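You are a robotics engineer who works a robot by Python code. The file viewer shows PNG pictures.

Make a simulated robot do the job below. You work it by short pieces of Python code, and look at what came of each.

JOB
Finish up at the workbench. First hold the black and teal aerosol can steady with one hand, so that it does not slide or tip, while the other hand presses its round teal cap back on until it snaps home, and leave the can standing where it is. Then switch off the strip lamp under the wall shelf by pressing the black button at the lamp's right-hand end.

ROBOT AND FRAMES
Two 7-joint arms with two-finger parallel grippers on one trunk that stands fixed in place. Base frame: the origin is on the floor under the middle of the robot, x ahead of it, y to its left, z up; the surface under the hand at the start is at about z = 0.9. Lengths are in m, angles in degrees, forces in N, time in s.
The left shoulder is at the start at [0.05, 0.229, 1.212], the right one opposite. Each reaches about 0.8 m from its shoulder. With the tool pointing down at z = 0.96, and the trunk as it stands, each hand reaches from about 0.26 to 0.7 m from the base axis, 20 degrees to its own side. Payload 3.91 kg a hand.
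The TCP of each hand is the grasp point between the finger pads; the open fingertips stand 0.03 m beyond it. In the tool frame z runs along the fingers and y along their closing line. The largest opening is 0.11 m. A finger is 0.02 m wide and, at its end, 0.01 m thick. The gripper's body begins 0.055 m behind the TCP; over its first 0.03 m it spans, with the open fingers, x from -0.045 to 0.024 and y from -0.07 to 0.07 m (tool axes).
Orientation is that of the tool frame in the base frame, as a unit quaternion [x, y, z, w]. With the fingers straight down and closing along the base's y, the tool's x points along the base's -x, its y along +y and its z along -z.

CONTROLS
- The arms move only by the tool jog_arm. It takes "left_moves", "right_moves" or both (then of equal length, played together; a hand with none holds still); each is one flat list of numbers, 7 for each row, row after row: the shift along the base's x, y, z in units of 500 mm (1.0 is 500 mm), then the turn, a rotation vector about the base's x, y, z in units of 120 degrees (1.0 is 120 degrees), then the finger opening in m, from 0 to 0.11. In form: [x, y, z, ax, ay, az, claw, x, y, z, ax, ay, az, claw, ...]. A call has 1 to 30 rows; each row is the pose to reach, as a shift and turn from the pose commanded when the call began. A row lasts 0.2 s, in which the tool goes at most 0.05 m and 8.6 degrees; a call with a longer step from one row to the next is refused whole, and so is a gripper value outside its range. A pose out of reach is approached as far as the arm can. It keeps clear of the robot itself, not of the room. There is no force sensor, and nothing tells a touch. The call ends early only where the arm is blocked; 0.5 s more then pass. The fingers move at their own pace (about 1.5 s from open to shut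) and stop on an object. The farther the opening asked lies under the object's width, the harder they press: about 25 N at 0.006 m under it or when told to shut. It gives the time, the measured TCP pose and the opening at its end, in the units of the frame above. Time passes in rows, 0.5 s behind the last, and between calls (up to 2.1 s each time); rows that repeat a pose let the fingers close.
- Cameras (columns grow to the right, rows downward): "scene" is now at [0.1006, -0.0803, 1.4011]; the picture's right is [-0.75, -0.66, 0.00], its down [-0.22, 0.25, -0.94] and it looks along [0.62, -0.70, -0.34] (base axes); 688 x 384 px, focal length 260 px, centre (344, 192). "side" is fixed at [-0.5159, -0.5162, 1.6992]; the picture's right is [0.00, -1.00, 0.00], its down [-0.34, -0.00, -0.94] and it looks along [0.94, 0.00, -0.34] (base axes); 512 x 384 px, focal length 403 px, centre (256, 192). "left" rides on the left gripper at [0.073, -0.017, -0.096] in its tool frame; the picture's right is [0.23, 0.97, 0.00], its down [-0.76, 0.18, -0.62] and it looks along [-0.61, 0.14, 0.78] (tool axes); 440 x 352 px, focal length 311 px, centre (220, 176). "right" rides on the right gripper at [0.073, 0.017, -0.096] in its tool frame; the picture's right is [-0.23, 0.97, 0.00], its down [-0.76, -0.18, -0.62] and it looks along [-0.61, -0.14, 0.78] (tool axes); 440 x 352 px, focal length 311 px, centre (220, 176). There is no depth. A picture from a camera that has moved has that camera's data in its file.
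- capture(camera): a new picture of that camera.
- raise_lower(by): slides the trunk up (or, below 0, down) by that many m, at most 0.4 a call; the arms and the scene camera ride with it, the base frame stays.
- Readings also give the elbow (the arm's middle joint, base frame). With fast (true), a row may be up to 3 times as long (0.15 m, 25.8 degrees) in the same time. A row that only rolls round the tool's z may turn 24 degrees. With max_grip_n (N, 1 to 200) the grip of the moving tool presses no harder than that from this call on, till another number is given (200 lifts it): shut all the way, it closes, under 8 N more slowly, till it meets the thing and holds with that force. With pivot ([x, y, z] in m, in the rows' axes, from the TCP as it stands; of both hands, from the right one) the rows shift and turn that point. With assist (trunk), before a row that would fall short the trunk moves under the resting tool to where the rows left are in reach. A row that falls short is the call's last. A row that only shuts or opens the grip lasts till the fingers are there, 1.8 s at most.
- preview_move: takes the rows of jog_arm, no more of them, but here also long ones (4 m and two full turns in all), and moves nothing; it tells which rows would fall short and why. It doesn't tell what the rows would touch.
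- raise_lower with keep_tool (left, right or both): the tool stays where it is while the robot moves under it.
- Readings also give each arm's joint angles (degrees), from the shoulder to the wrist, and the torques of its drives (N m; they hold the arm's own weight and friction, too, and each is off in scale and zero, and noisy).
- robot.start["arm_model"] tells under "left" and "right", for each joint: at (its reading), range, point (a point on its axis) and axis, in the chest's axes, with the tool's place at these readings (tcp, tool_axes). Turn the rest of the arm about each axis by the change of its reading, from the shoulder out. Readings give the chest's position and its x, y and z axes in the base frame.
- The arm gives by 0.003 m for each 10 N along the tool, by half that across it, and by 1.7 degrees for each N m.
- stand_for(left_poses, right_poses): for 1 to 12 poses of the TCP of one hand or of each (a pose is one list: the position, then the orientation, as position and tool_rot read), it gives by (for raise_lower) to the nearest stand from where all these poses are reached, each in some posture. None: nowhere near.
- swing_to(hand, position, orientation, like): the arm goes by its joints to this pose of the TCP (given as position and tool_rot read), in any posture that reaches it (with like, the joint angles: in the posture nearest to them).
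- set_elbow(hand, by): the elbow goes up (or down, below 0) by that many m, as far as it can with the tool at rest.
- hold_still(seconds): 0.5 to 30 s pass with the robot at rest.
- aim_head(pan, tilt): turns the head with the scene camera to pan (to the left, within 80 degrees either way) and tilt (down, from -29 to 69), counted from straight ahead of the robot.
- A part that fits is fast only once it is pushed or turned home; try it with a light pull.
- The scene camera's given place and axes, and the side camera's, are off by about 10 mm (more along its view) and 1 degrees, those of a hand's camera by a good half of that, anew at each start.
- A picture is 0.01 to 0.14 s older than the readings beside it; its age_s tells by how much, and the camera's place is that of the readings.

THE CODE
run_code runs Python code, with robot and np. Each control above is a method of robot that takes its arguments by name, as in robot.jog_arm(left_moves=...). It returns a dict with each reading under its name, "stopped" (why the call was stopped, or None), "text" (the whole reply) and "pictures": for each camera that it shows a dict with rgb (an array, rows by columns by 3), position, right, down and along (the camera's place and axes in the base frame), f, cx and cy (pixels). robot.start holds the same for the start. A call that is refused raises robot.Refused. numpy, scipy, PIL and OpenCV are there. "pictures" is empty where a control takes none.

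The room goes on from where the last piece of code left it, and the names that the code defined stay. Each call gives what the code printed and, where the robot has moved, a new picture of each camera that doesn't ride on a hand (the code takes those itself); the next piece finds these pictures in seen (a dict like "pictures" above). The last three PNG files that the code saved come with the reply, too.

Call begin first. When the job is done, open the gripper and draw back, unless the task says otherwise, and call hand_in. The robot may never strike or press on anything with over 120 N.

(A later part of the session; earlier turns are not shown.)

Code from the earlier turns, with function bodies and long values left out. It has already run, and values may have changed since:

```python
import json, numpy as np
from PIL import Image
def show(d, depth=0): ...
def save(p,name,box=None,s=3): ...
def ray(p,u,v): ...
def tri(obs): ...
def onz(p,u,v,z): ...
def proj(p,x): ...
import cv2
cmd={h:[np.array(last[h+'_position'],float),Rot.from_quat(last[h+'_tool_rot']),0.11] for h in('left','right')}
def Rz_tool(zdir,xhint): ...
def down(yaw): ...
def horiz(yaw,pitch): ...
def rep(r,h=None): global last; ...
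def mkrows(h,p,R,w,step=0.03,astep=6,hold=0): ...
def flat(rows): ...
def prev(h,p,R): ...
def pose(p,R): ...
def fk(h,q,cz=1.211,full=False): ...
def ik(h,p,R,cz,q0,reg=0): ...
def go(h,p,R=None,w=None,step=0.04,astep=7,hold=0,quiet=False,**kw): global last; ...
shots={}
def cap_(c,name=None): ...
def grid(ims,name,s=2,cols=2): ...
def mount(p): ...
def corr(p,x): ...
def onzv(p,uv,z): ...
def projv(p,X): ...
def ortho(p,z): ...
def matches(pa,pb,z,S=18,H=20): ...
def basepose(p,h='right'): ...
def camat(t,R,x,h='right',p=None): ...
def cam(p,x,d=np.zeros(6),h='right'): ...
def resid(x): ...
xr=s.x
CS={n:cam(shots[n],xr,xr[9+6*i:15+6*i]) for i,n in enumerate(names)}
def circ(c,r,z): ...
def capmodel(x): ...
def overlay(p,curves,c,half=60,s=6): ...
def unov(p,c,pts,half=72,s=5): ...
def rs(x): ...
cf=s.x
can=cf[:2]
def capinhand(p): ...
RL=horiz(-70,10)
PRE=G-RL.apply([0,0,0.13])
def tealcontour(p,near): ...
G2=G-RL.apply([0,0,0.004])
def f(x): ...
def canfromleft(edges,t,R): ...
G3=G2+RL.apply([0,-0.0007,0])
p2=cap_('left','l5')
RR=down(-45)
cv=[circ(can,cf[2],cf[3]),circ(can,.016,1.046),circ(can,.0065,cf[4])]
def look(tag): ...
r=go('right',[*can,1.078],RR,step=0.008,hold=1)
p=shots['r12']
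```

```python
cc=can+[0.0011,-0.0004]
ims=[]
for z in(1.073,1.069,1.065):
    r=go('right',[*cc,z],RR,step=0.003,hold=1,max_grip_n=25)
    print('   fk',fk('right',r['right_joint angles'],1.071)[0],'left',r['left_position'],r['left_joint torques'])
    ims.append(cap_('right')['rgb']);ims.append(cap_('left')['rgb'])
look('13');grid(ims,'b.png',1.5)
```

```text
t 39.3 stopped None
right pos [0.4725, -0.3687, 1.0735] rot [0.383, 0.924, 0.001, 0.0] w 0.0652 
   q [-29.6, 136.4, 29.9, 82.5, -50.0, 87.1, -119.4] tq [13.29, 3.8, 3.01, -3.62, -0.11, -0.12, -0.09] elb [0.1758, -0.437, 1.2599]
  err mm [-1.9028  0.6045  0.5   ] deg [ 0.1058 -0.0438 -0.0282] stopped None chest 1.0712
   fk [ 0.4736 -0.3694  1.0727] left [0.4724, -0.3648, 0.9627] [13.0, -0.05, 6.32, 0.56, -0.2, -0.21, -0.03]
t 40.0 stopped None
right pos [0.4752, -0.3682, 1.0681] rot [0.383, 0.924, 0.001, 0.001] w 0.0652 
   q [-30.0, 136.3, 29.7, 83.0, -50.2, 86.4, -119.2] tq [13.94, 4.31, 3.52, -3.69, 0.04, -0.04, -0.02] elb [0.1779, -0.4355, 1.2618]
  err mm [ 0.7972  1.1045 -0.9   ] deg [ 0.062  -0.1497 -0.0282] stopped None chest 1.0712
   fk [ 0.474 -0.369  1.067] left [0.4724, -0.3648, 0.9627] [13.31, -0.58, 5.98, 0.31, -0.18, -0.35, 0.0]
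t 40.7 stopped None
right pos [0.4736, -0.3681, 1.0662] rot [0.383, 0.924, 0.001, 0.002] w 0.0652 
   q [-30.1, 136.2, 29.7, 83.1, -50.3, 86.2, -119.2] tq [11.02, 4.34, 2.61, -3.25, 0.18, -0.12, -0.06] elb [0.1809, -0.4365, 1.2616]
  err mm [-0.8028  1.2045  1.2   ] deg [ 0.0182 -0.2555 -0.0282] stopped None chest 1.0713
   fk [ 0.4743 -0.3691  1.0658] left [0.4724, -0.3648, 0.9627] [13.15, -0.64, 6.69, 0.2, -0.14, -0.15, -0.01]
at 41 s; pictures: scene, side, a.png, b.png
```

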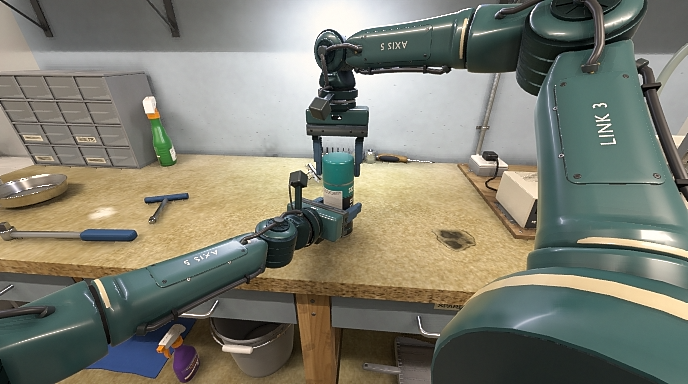

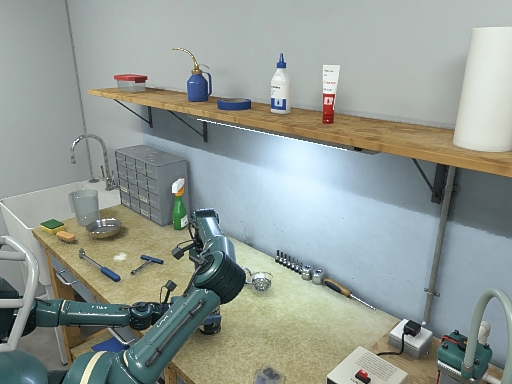

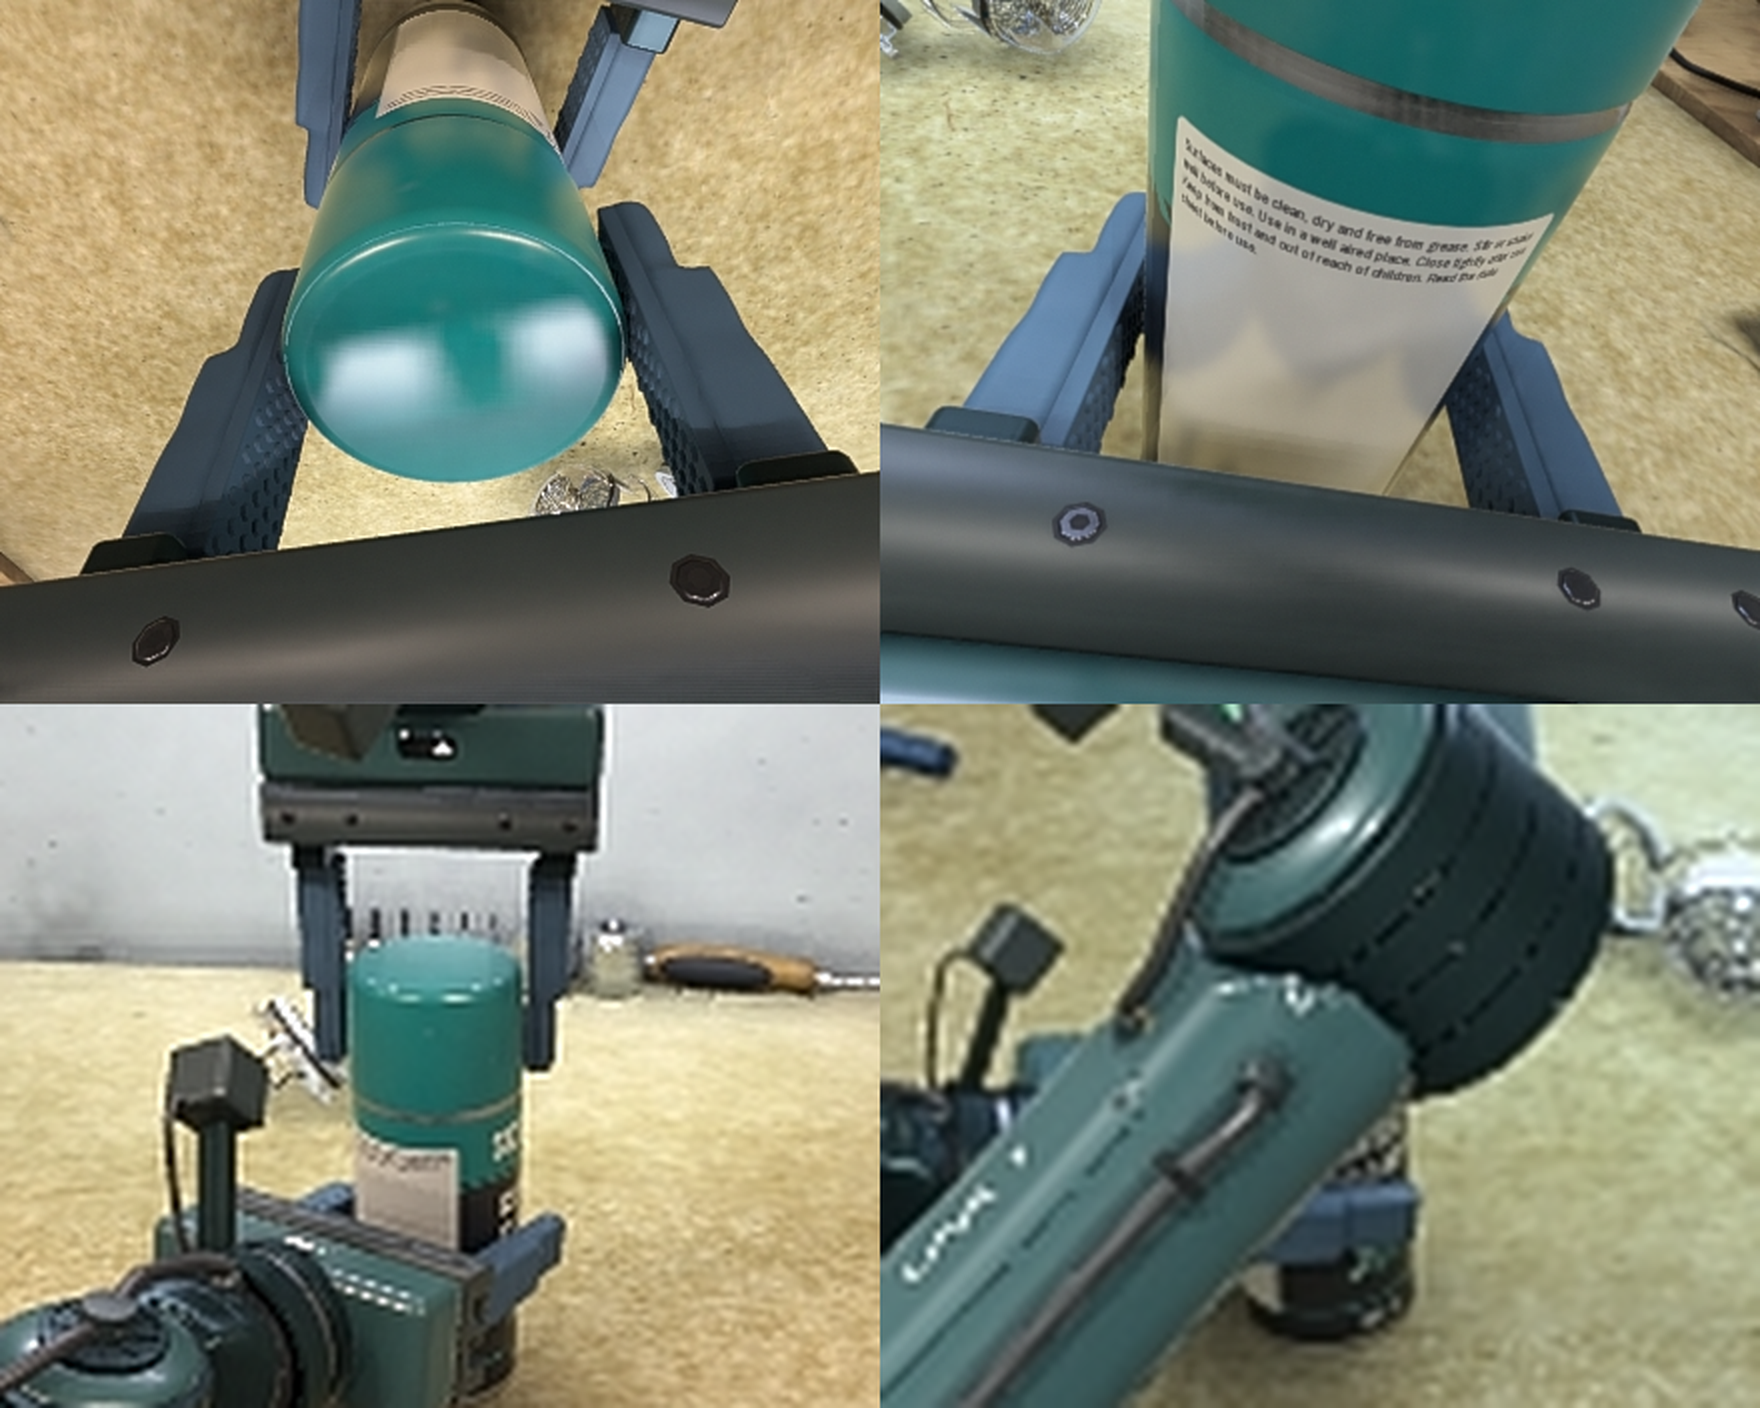

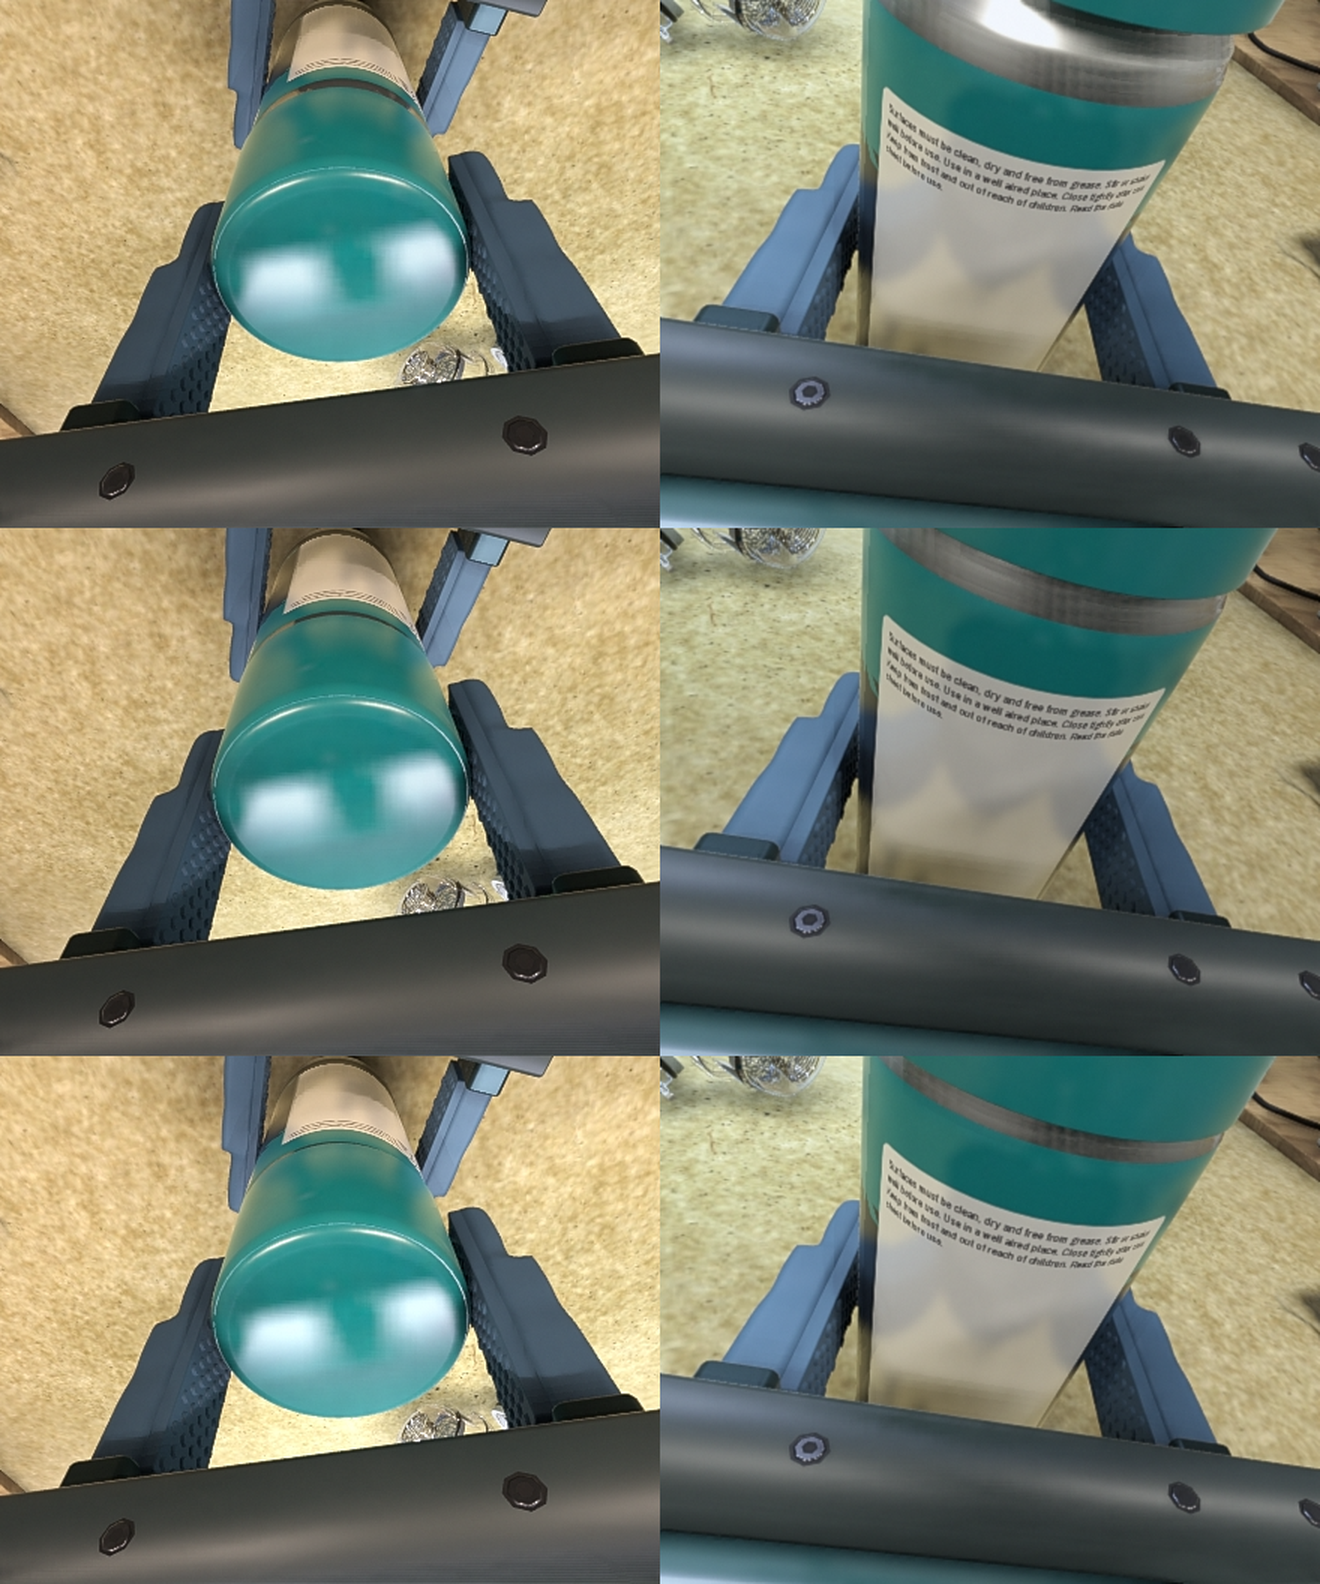

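```python
ims=[]
def band(im):
    col=im[:,290:300].astype(float).mean(1)
    g=(col[:,1]-col[:,0])[30:95]
    idx=np.where(g<35)[0]
    return (idx.min()+30,idx.max()+30,len(idx)) if len(idx) else None
print(band(shots['l13']['rgb']))
for z in(1.062,1.059,1.056):
    r=go('right',[*cc,z],RR,step=0.002,hold=1)
    a=cap_('right')['rgb'];b=cap_('left')['rgb'];ims+=[a,b]
    print('   fk',fk('right',r['right_joint angles'],1.071)[0],'left',r['left_position'],'band',band(b))
grid(ims,'b.png',1.5)
```

```text
(np.int64(53), np.int64(68), 16)
t 41.4 stopped None
right pos [0.4736, -0.368, 1.0662] rot [0.383, 0.924, 0.001, 0.002] w 0.0652 
   q [-30.2, 136.2, 29.7, 83.1, -50.4, 86.1, -119.2] tq [8.34, 3.71, 2.07, -1.38, 0.3, -0.25, -0.08] elb [0.1809, -0.4365, 1.2616]
  err mm [-0.8028  1.3045  4.2   ] deg [ 0.0182 -0.2555 -0.0282] stopped None chest 1.0714
   fk [ 0.4747 -0.3694  1.065 ] left [0.4723, -0.3647, 0.9627] band (np.int64(53), np.int64(68), 16)
t 42.1 stopped None
right pos [0.4735, -0.3678, 1.0662] rot [0.382, 0.924, 0.001, 0.002] w 0.0652 
   q [-30.2, 136.2, 29.7, 83.1, -50.4, 86.1, -119.2] tq [5.55, 3.19, 1.27, 0.05, 0.56, -0.61, -0.07] elb [0.1809, -0.4365, 1.2616]
  err mm [-0.9028  1.5045  7.2   ] deg [ 0.0182 -0.2556  0.0776] stopped None chest 1.0715
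   fk [ 0.4747 -0.3694  1.065 ] left [0.4723, -0.3647, 0.9627] band (np.int64(53), np.int64(68), 16)
t 42.8 stopped None
right pos [0.4735, -0.368, 1.0662] rot [0.382, 0.924, 0.002, 0.001] w 0.0652 
   q [-30.3, 136.2, 29.7, 83.0, -50.4, 86.1, -119.3] tq [2.41, 2.82, 0.33, 0.89, -0.02, -0.58, -0.07] elb [0.1797, -0.4375, 1.2595]
  err mm [-0.9028  1.3045 10.2   ] deg [ 0.1679 -0.1936  0.0776] stopped None chest 1.0714
time_s: 42.8
left_position: [0.4723, -0.3647, 0.9627]
left_tool_rot: [0.627, -0.438, 0.528, 0.369]
left_grip_width: 0.065
left_joint angles: [86.8, -21.9, -102.7, 56.6, -4.3, -8.6, -80.1]
left_joint torques: [13.69, -1.56, 7.69, 1.5, -0.31, -0.04, -0.04]
left_elbow: [0.3299, 0.0969, 1.0519]
right_position: [0.4735, -0.368, 1.0662]
right_tool_rot: [0.382, 0.924, 0.002, 0.001]
right_grip_width: 0.0652
right_joint angles: [-30.3, 136.2, 29.7, 83.0, -50.4, 86.1, -119.3]
right_joint torques: [2.41, 2.82, 0.33, 0.89, -0.02, -0.58, -0.07]
right_elbow: [0.1797, -0.4375, 1.2595]
right joints allow a turn about the tool's z of: [300.0, -60.0]
trunk travel left (down, up): [-0.292, 0.211]
chest position: [-0.0008, 0.0001, 1.0714]
chest axes: [[1.0, 0.0, 0.0011], [0.0, 1.0, -0.0008], [-0.0011, 0.0008, 1.0]]
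head pan, tilt: [-40.0, 28.0]
   fk [ 0.475  -0.3697  1.0646] left [0.4723, -0.3647, 0.9627] band (np.int64(53), np.int64(68), 16)
at 43 s; pictures: scene, side, b.png
```

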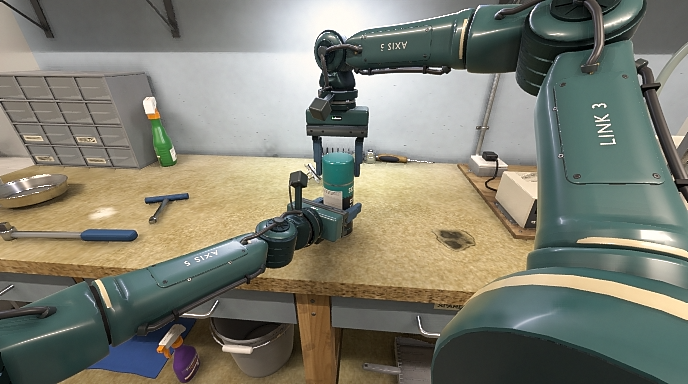

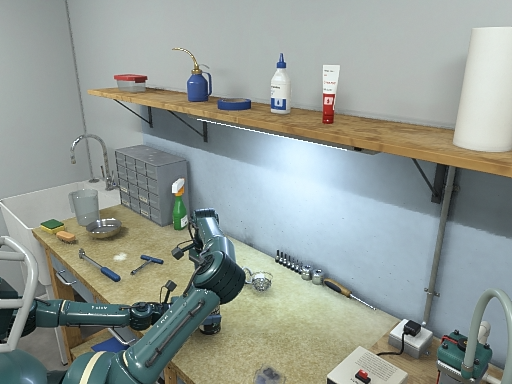

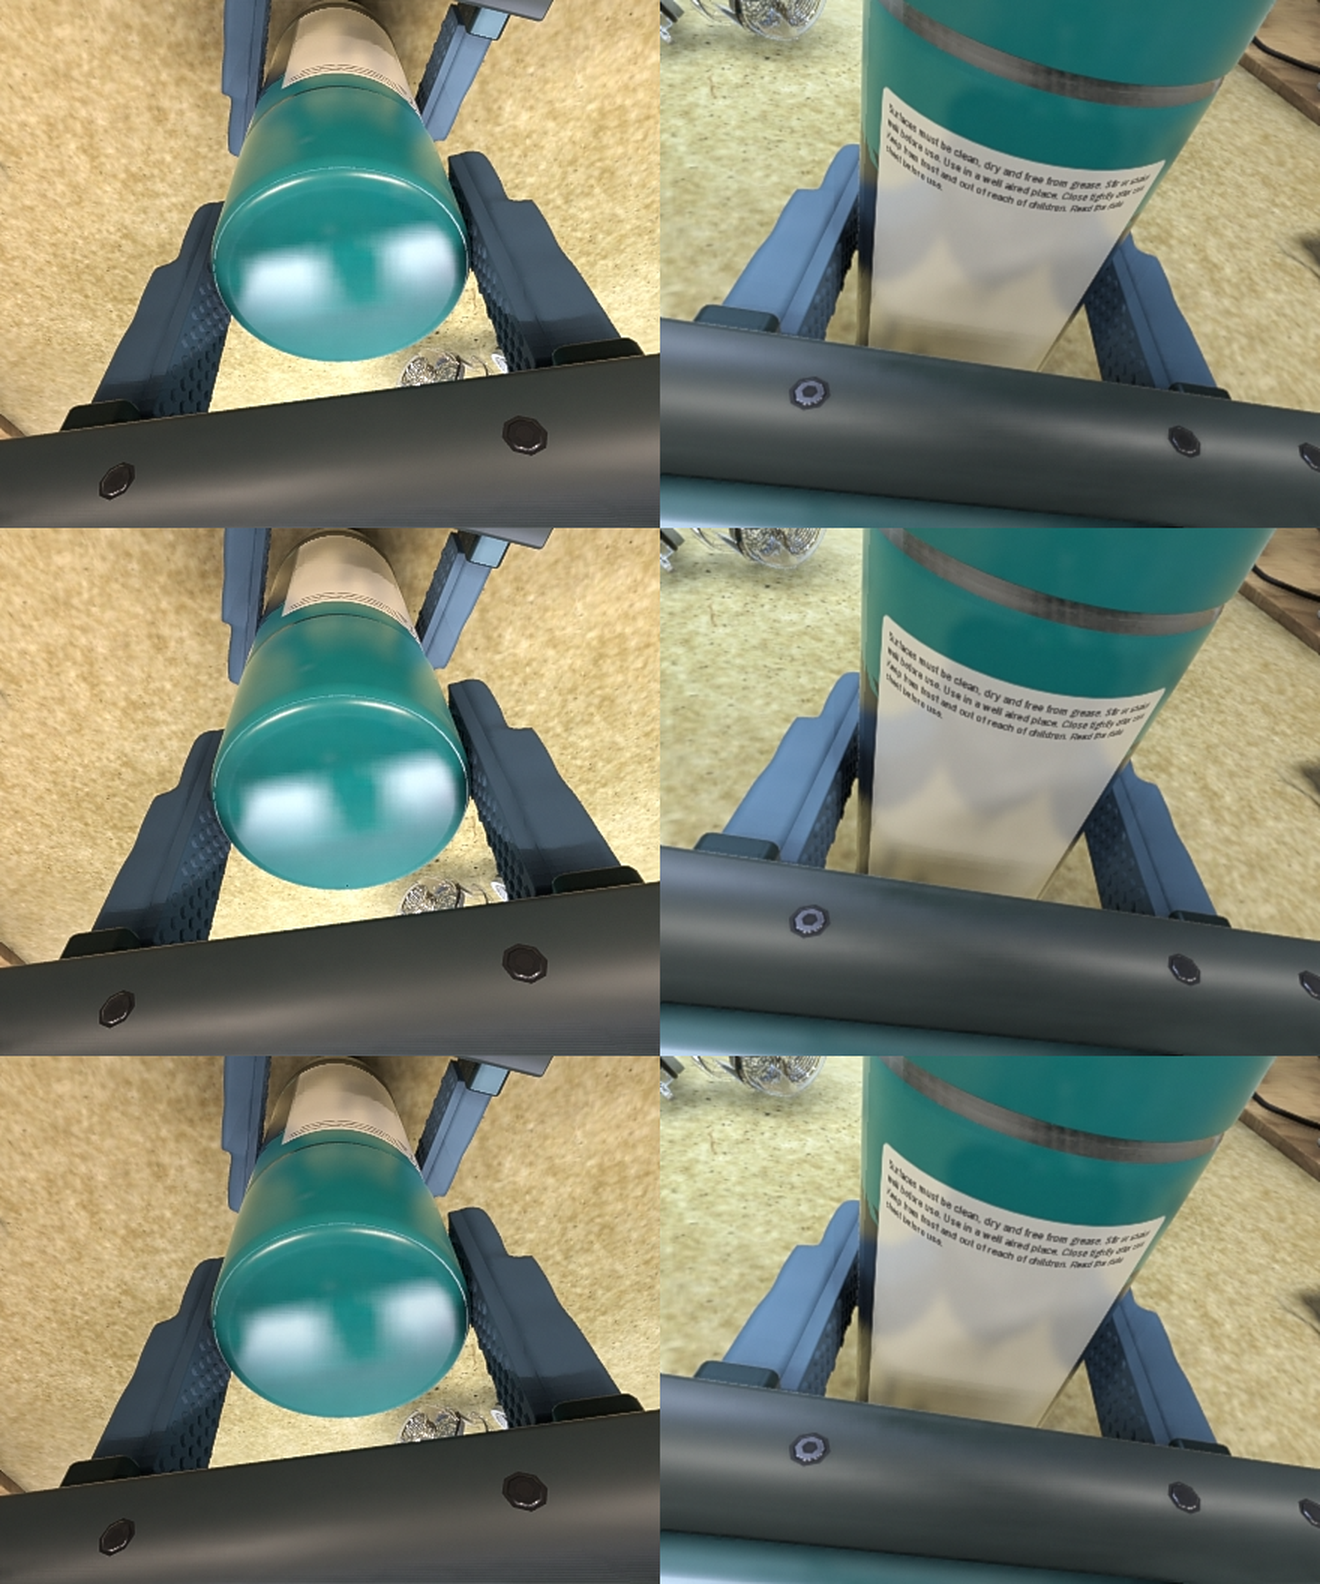

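```python
ims=[]
def go_q(h,p,**k):
    import io,contextlib
    with contextlib.redirect_stdout(io.StringIO()): r=go(h,p,**k)
    print('cmd',np.round(p,4),'pos',r[h+'_position'],'fk',fk(h,r[h+'_joint angles'],r['chest position'][2])[0],'w',r[h+'_grip_width'],'tq',r[h+'_joint torques'],r['stopped'])
    return r
for z in(1.0535,1.051,1.0485):
    r=go_q('right',[*cc,z],step=0.002,hold=1)
    a=cap_('right')['rgb'];b=cap_('left')['rgb'];ims+=[a,b]
    bb=band(b);print('   band',bb)
    if r['stopped'] or bb is None or bb[2]<12 or r['right_position'][2]<1.0635:break
grid(ims,'b.png',1.5)
```

```text
cmd [ 0.4744 -0.3693  1.0535] pos [0.4735, -0.3679, 1.0662] fk [ 0.4753 -0.3696  1.065 ] w 0.0652 tq [1.49, 2.14, -0.35, 2.61, 0.12, -0.83, -0.14] None
   band (np.int64(53), np.int64(68), 16)
cmd [ 0.4744 -0.3693  1.051 ] pos [0.4732, -0.3677, 1.0661] fk [ 0.4751 -0.3693  1.0643] w 0.0652 tq [-2.52, 1.74, -0.96, 4.17, 0.92, -0.4, -0.15] None
   band (np.int64(53), np.int64(68), 16)
cmd [ 0.4744 -0.3693  1.0485] pos [0.4741, -0.3673, 1.0647] fk [ 0.4753 -0.369   1.0632] w 0.0652 tq [-3.79, 1.94, -0.96, 4.26, 1.46, -0.8, -0.07] None
   band (np.int64(53), np.int64(68), 16)
at 45 s; pictures: scene, side, b.png
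```

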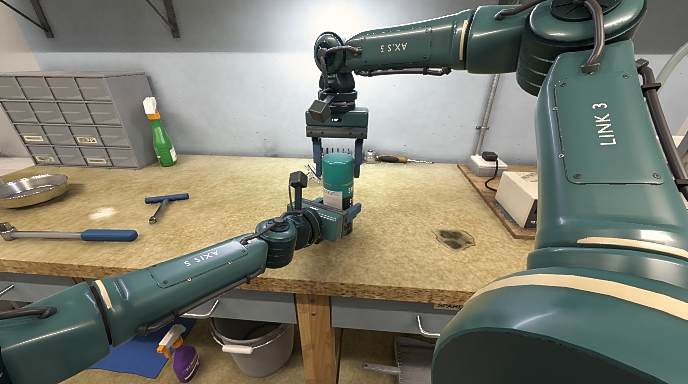

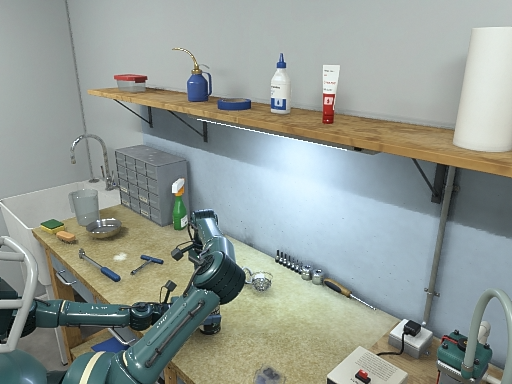

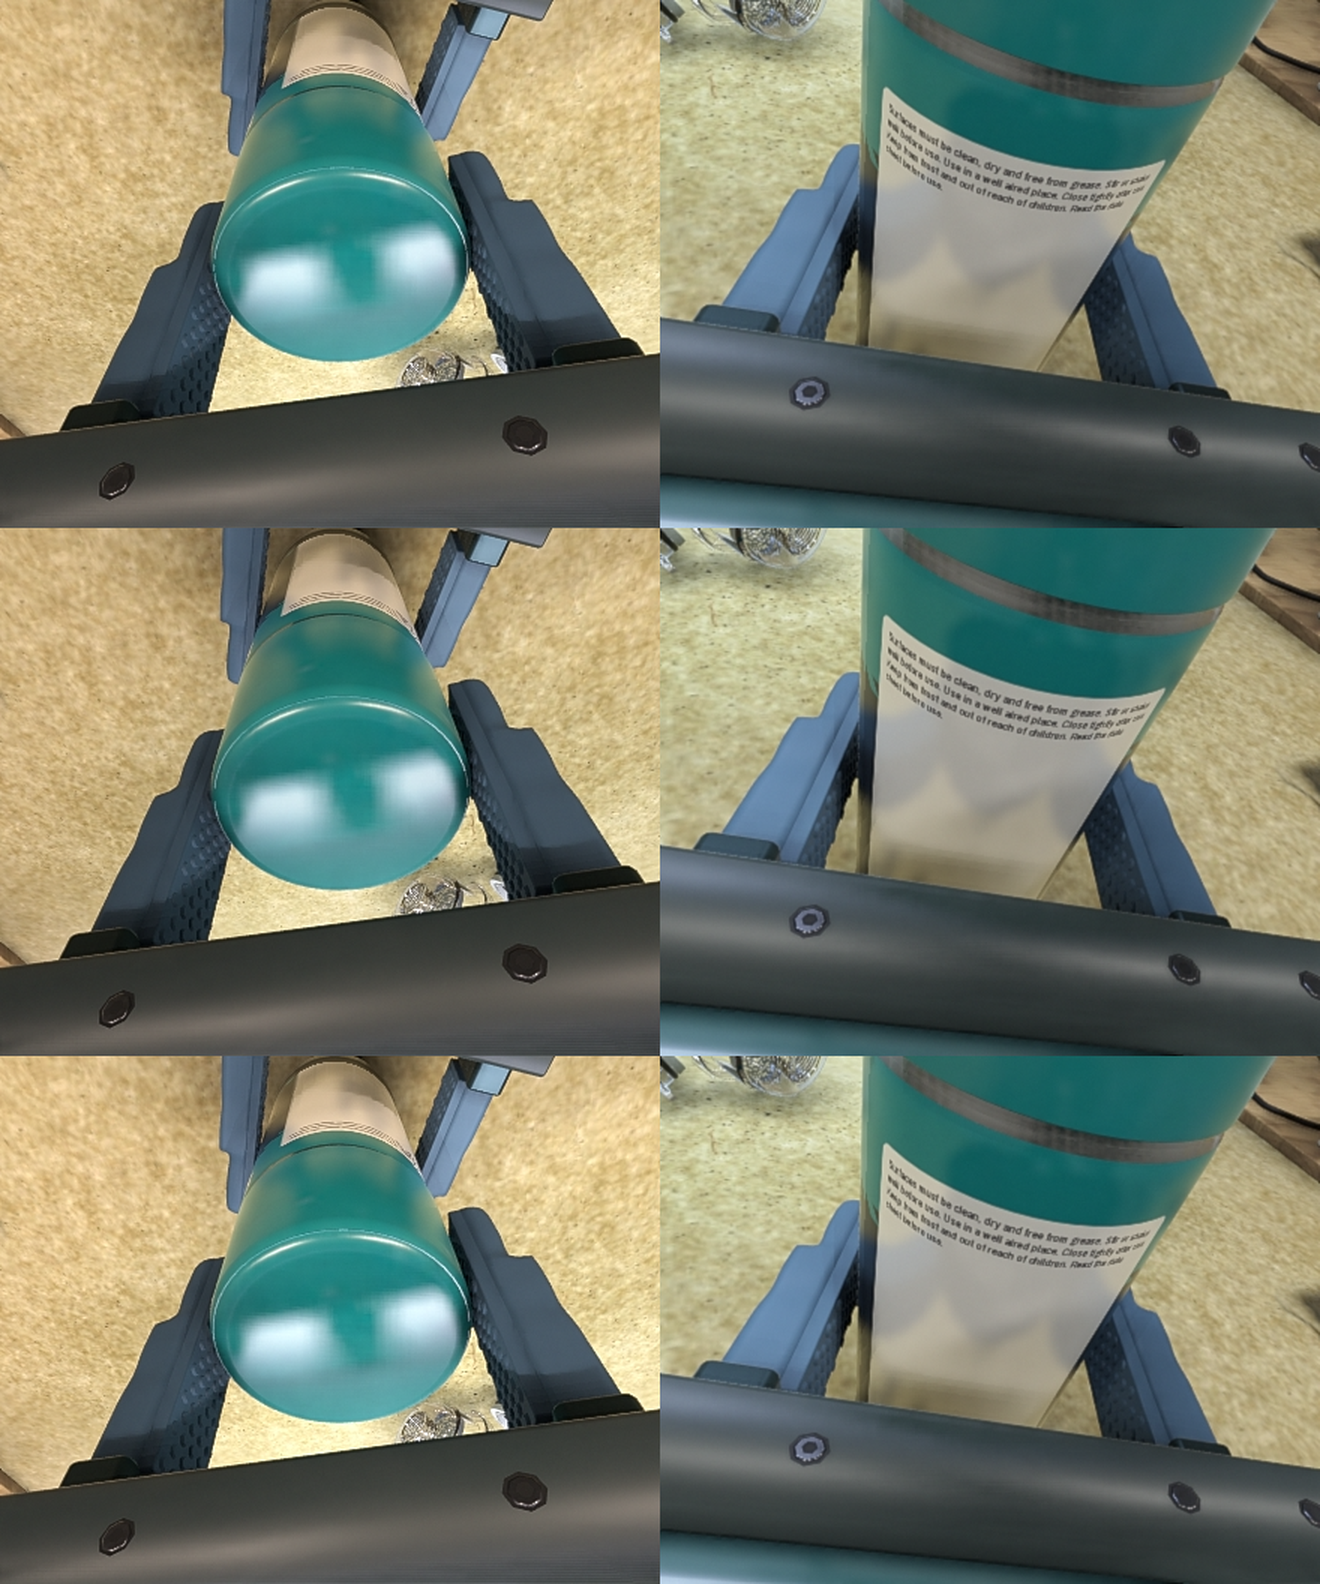

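```python
ims=[]
r=go_q('right',[*cc,1.064],step=0.004,hold=1)
r=go_q('right',[*cc,1.064],hold=4,max_grip_n=2)
a=cap_('right')['rgb'];b=cap_('left')['rgb'];ims+=[a,b];print(band(b))
r=go_q('right',[*cc,1.068],step=0.001,hold=1)
a=cap_('right')['rgb'];b=cap_('left')['rgb'];ims+=[a,b];print(band(b),r['left_grip_width'])
grid(ims,'b.png',2)
```

```text
cmd [ 0.4744 -0.3693  1.064 ] pos [0.4748, -0.369, 1.0647] fk [ 0.4739 -0.3695  1.0652] w 0.0652 tq [11.48, 3.4, 2.06, -3.02, -0.02, 0.24, -0.13] None
cmd [ 0.4744 -0.3693  1.064 ] pos [0.4746, -0.369, 1.0644] fk [ 0.4736 -0.3691  1.065 ] w 0.0657 tq [11.99, 3.8, 2.7, -3.25, -0.02, -0.12, -0.09] None
(np.int64(50), np.int64(68), 19)
cmd [ 0.4744 -0.3693  1.068 ] pos [0.475, -0.3695, 1.0649] fk [ 0.4738 -0.3696  1.0657] w 0.0657 tq [16.68, 4.62, 3.99, -5.09, -0.05, 0.11, -0.08] None
(np.int64(49), np.int64(68), 20) 0.065
at 48 s; pictures: scene, side, b.png
```

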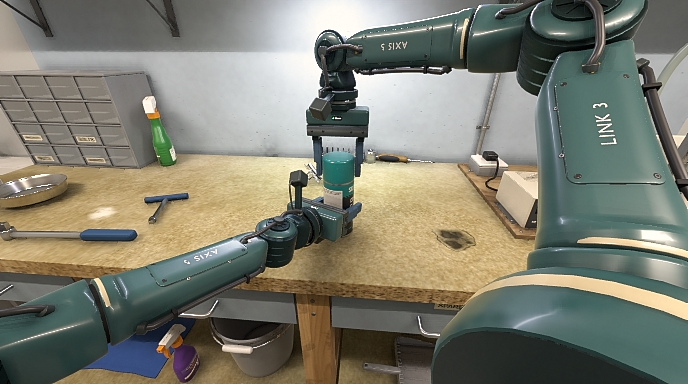

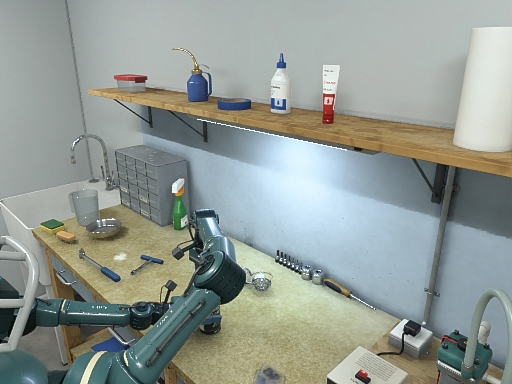

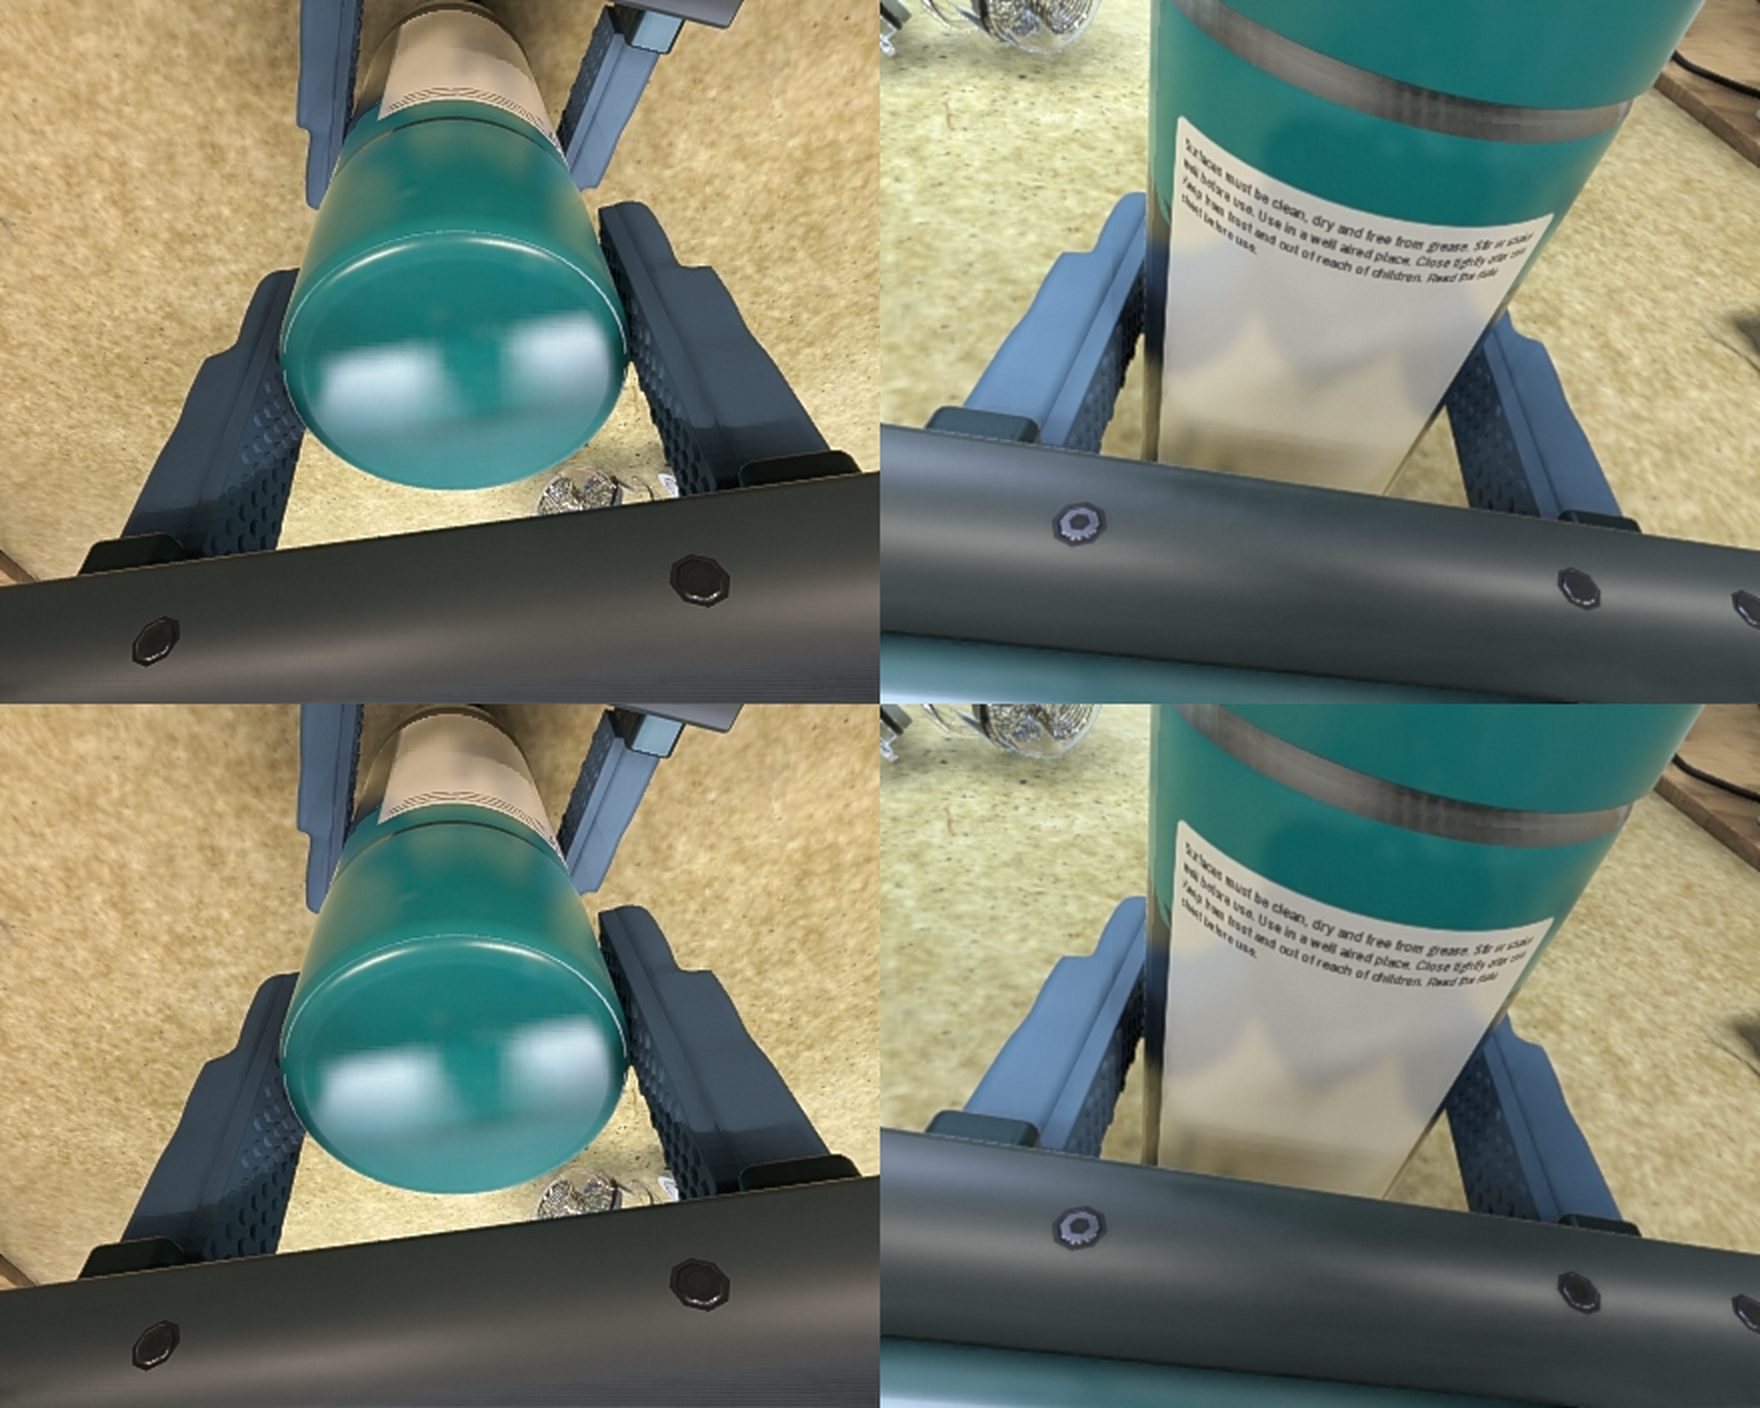

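```python
ims=[]
r=go_q('right',[*cc,1.0648],step=0.004,hold=1)
r=go_q('right',[*cc,1.0648],w=0.08,hold=3)
a=cap_('right')['rgb'];b=cap_('left','l14')['rgb'];ims+=[a,b];print(band(b))
r=go_q('right',[*cc,1.0648],w=0.0,hold=8,max_grip_n=2)
b=cap_('left')['rgb'];print(band(b))
for z in(1.067,1.070,1.073):
    r=go_q('right',[*cc,z],step=0.001,hold=1)
    a=cap_('right')['rgb'];b=cap_('left')['rgb'];bb=band(b);print(bb)
    if z-r['right_position'][2]>0.0035 or bb[2]>26:break
ims+=[a,b]
grid(ims,'b.png',2)
```

```text
cmd [ 0.4744 -0.3693  1.0648] pos [0.475, -0.3691, 1.0645] fk [ 0.4742 -0.3698  1.065 ] w 0.0657 tq [12.81, 4.01, 3.01, -3.95, -0.07, -0.07, -0.16] None
cmd [ 0.4744 -0.3693  1.0648] pos [0.4735, -0.3699, 1.0638] fk [ 0.4739 -0.369   1.0643] w 0.0797 tq [14.37, 3.82, 3.5, -4.07, 0.01, -0.01, -0.12] None
(np.int64(50), np.int64(68), 19)
cmd [ 0.4744 -0.3693  1.0648] pos [0.4731, -0.3696, 1.0639] fk [ 0.4737 -0.3694  1.064 ] w 0.0659 tq [13.52, 4.06, 3.53, -3.18, 0.43, 0.32, -0.09] None
(np.int64(50), np.int64(68), 19)
cmd [ 0.4744 -0.3693  1.067 ] pos [0.4735, -0.37, 1.0643] fk [ 0.4738 -0.3691  1.0646] w 0.0659 tq [16.59, 4.37, 3.83, -4.92, 0.0, 0.08, -0.12] None
(np.int64(50), np.int64(68), 19)
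cmd [ 0.4744 -0.3693  1.07  ] pos [0.4738, -0.367, 1.0668] fk [ 0.4738 -0.3691  1.0679] w 0.0659 tq [16.44, 4.36, 3.84, -4.93, 0.06, 0.1, -0.09] None
(np.int64(50), np.int64(68), 19)
cmd [ 0.4744 -0.3693  1.073 ] pos [0.4738, -0.3684, 1.0715] fk [ 0.4738 -0.3693  1.0707] w 0.0659 tq [15.66, 4.7, 3.62, -5.41, 0.04, -0.09, -0.09] None
(np.int64(50), np.int64(68), 19)
at 56 s; pictures: scene, side, b.png
```

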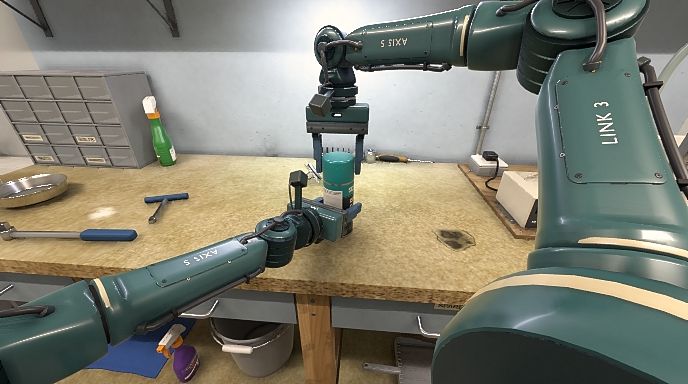

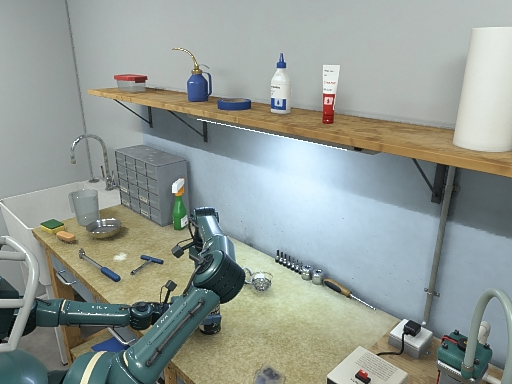

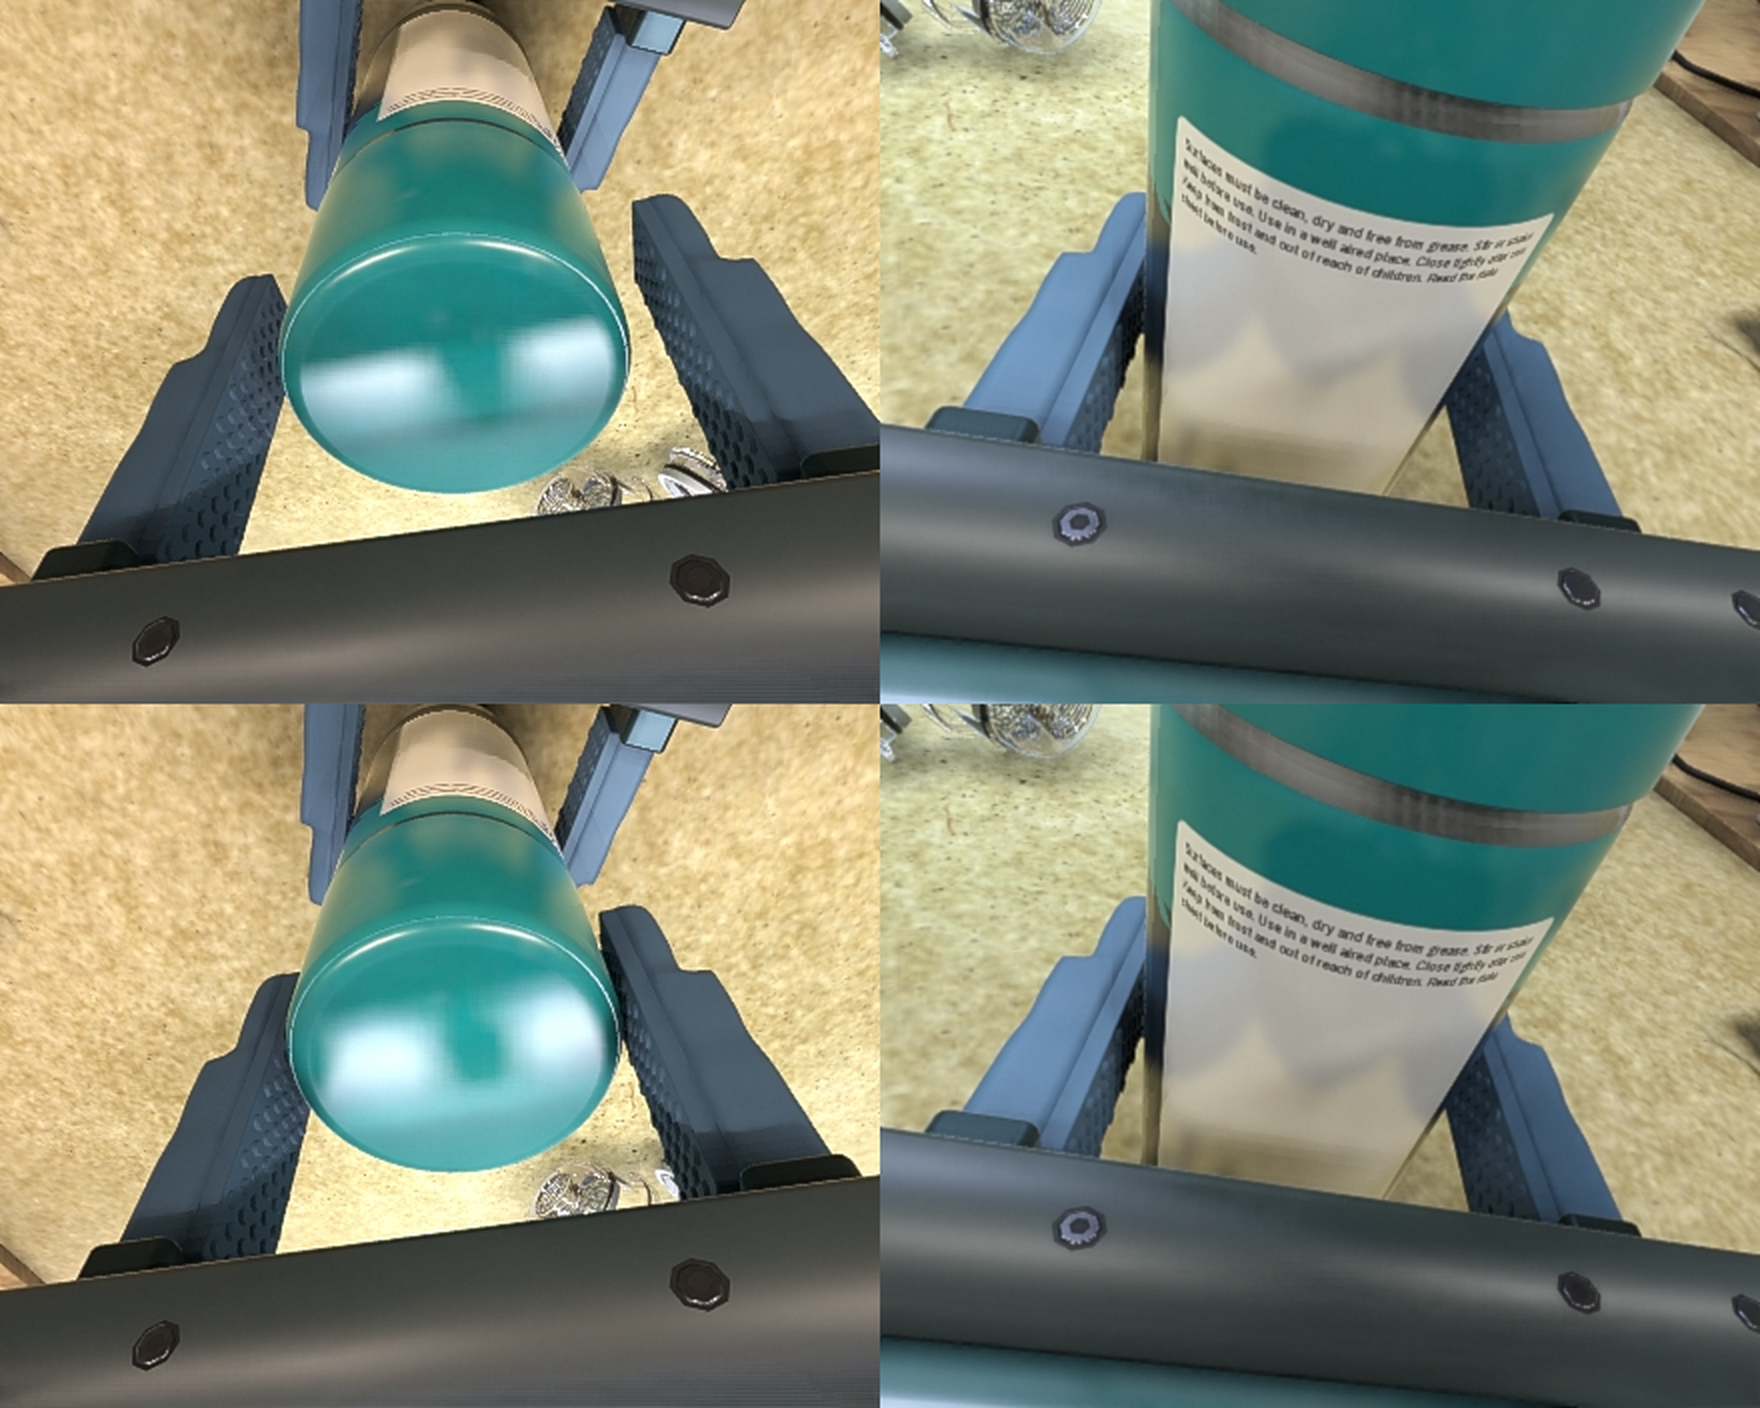

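```python
r=go_q('right',[*cc,1.0715],w=0.09,hold=3,max_grip_n=25)
r=go_q('right',[*cc,1.15],step=0.02)
r=go_q('right',[0.38,-0.46,1.17],step=0.03)
r=go_q('left',G3,w=0.11,hold=4)
a=cap_('left')['rgb'];print(band(a))
r=go_q('left',PRE,step=0.015)
b=cap_('left')['rgb']
r=go_q('left',PRE+[-0.02,0.05,0.08],step=0.03)
c=cap_('left','l15')['rgb'];d=cap_('right')['rgb']
grid([a,b,c,d],'b.png',2)
```

```text
cmd [ 0.4744 -0.3693  1.0715] pos [0.4741, -0.3682, 1.0712] fk [ 0.4742 -0.3693  1.0705] w 0.0897 tq [13.47, 4.27, 3.49, -3.92, 0.02, 0.0, -0.05] None
cmd [ 0.4744 -0.3693  1.15  ] pos [0.4746, -0.3684, 1.1502] fk [ 0.4738 -0.3674  1.1493] w 0.0897 tq [13.38, 4.17, 2.86, -4.08, -0.02, -0.01, -0.07] None
cmd [ 0.38 -0.46  1.17] pos [0.3812, -0.4591, 1.1696] fk [ 0.3799 -0.4587  1.1696] w 0.0897 tq [8.15, 6.59, 3.34, -3.78, -0.06, 0.11, -0.11] None
cmd [ 0.4726 -0.365   0.9627] pos [0.4725, -0.3647, 0.9627] fk [ 0.4722 -0.3642  0.9632] w 0.1097 tq [13.03, -0.15, 6.34, 0.47, -0.17, -0.25, -0.02] None
(np.int64(50), np.int64(68), 19)
cmd [ 0.4295 -0.2486  0.9846] pos [0.4303, -0.2494, 0.9844] fk [ 0.4297 -0.2483  0.9839] w 0.1097 tq [12.6, 0.38, 7.49, 0.5, -0.41, -0.15, -0.01] None
cmd [ 0.4095 -0.1986  1.0646] pos [0.4082, -0.1983, 1.062] fk [ 0.407  -0.1984  1.0631] w 0.1097 tq [11.77, 2.05, 7.3, -0.44, -0.48, -0.17, -0.04] None
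at 65 s; pictures: scene, side, b.png
```

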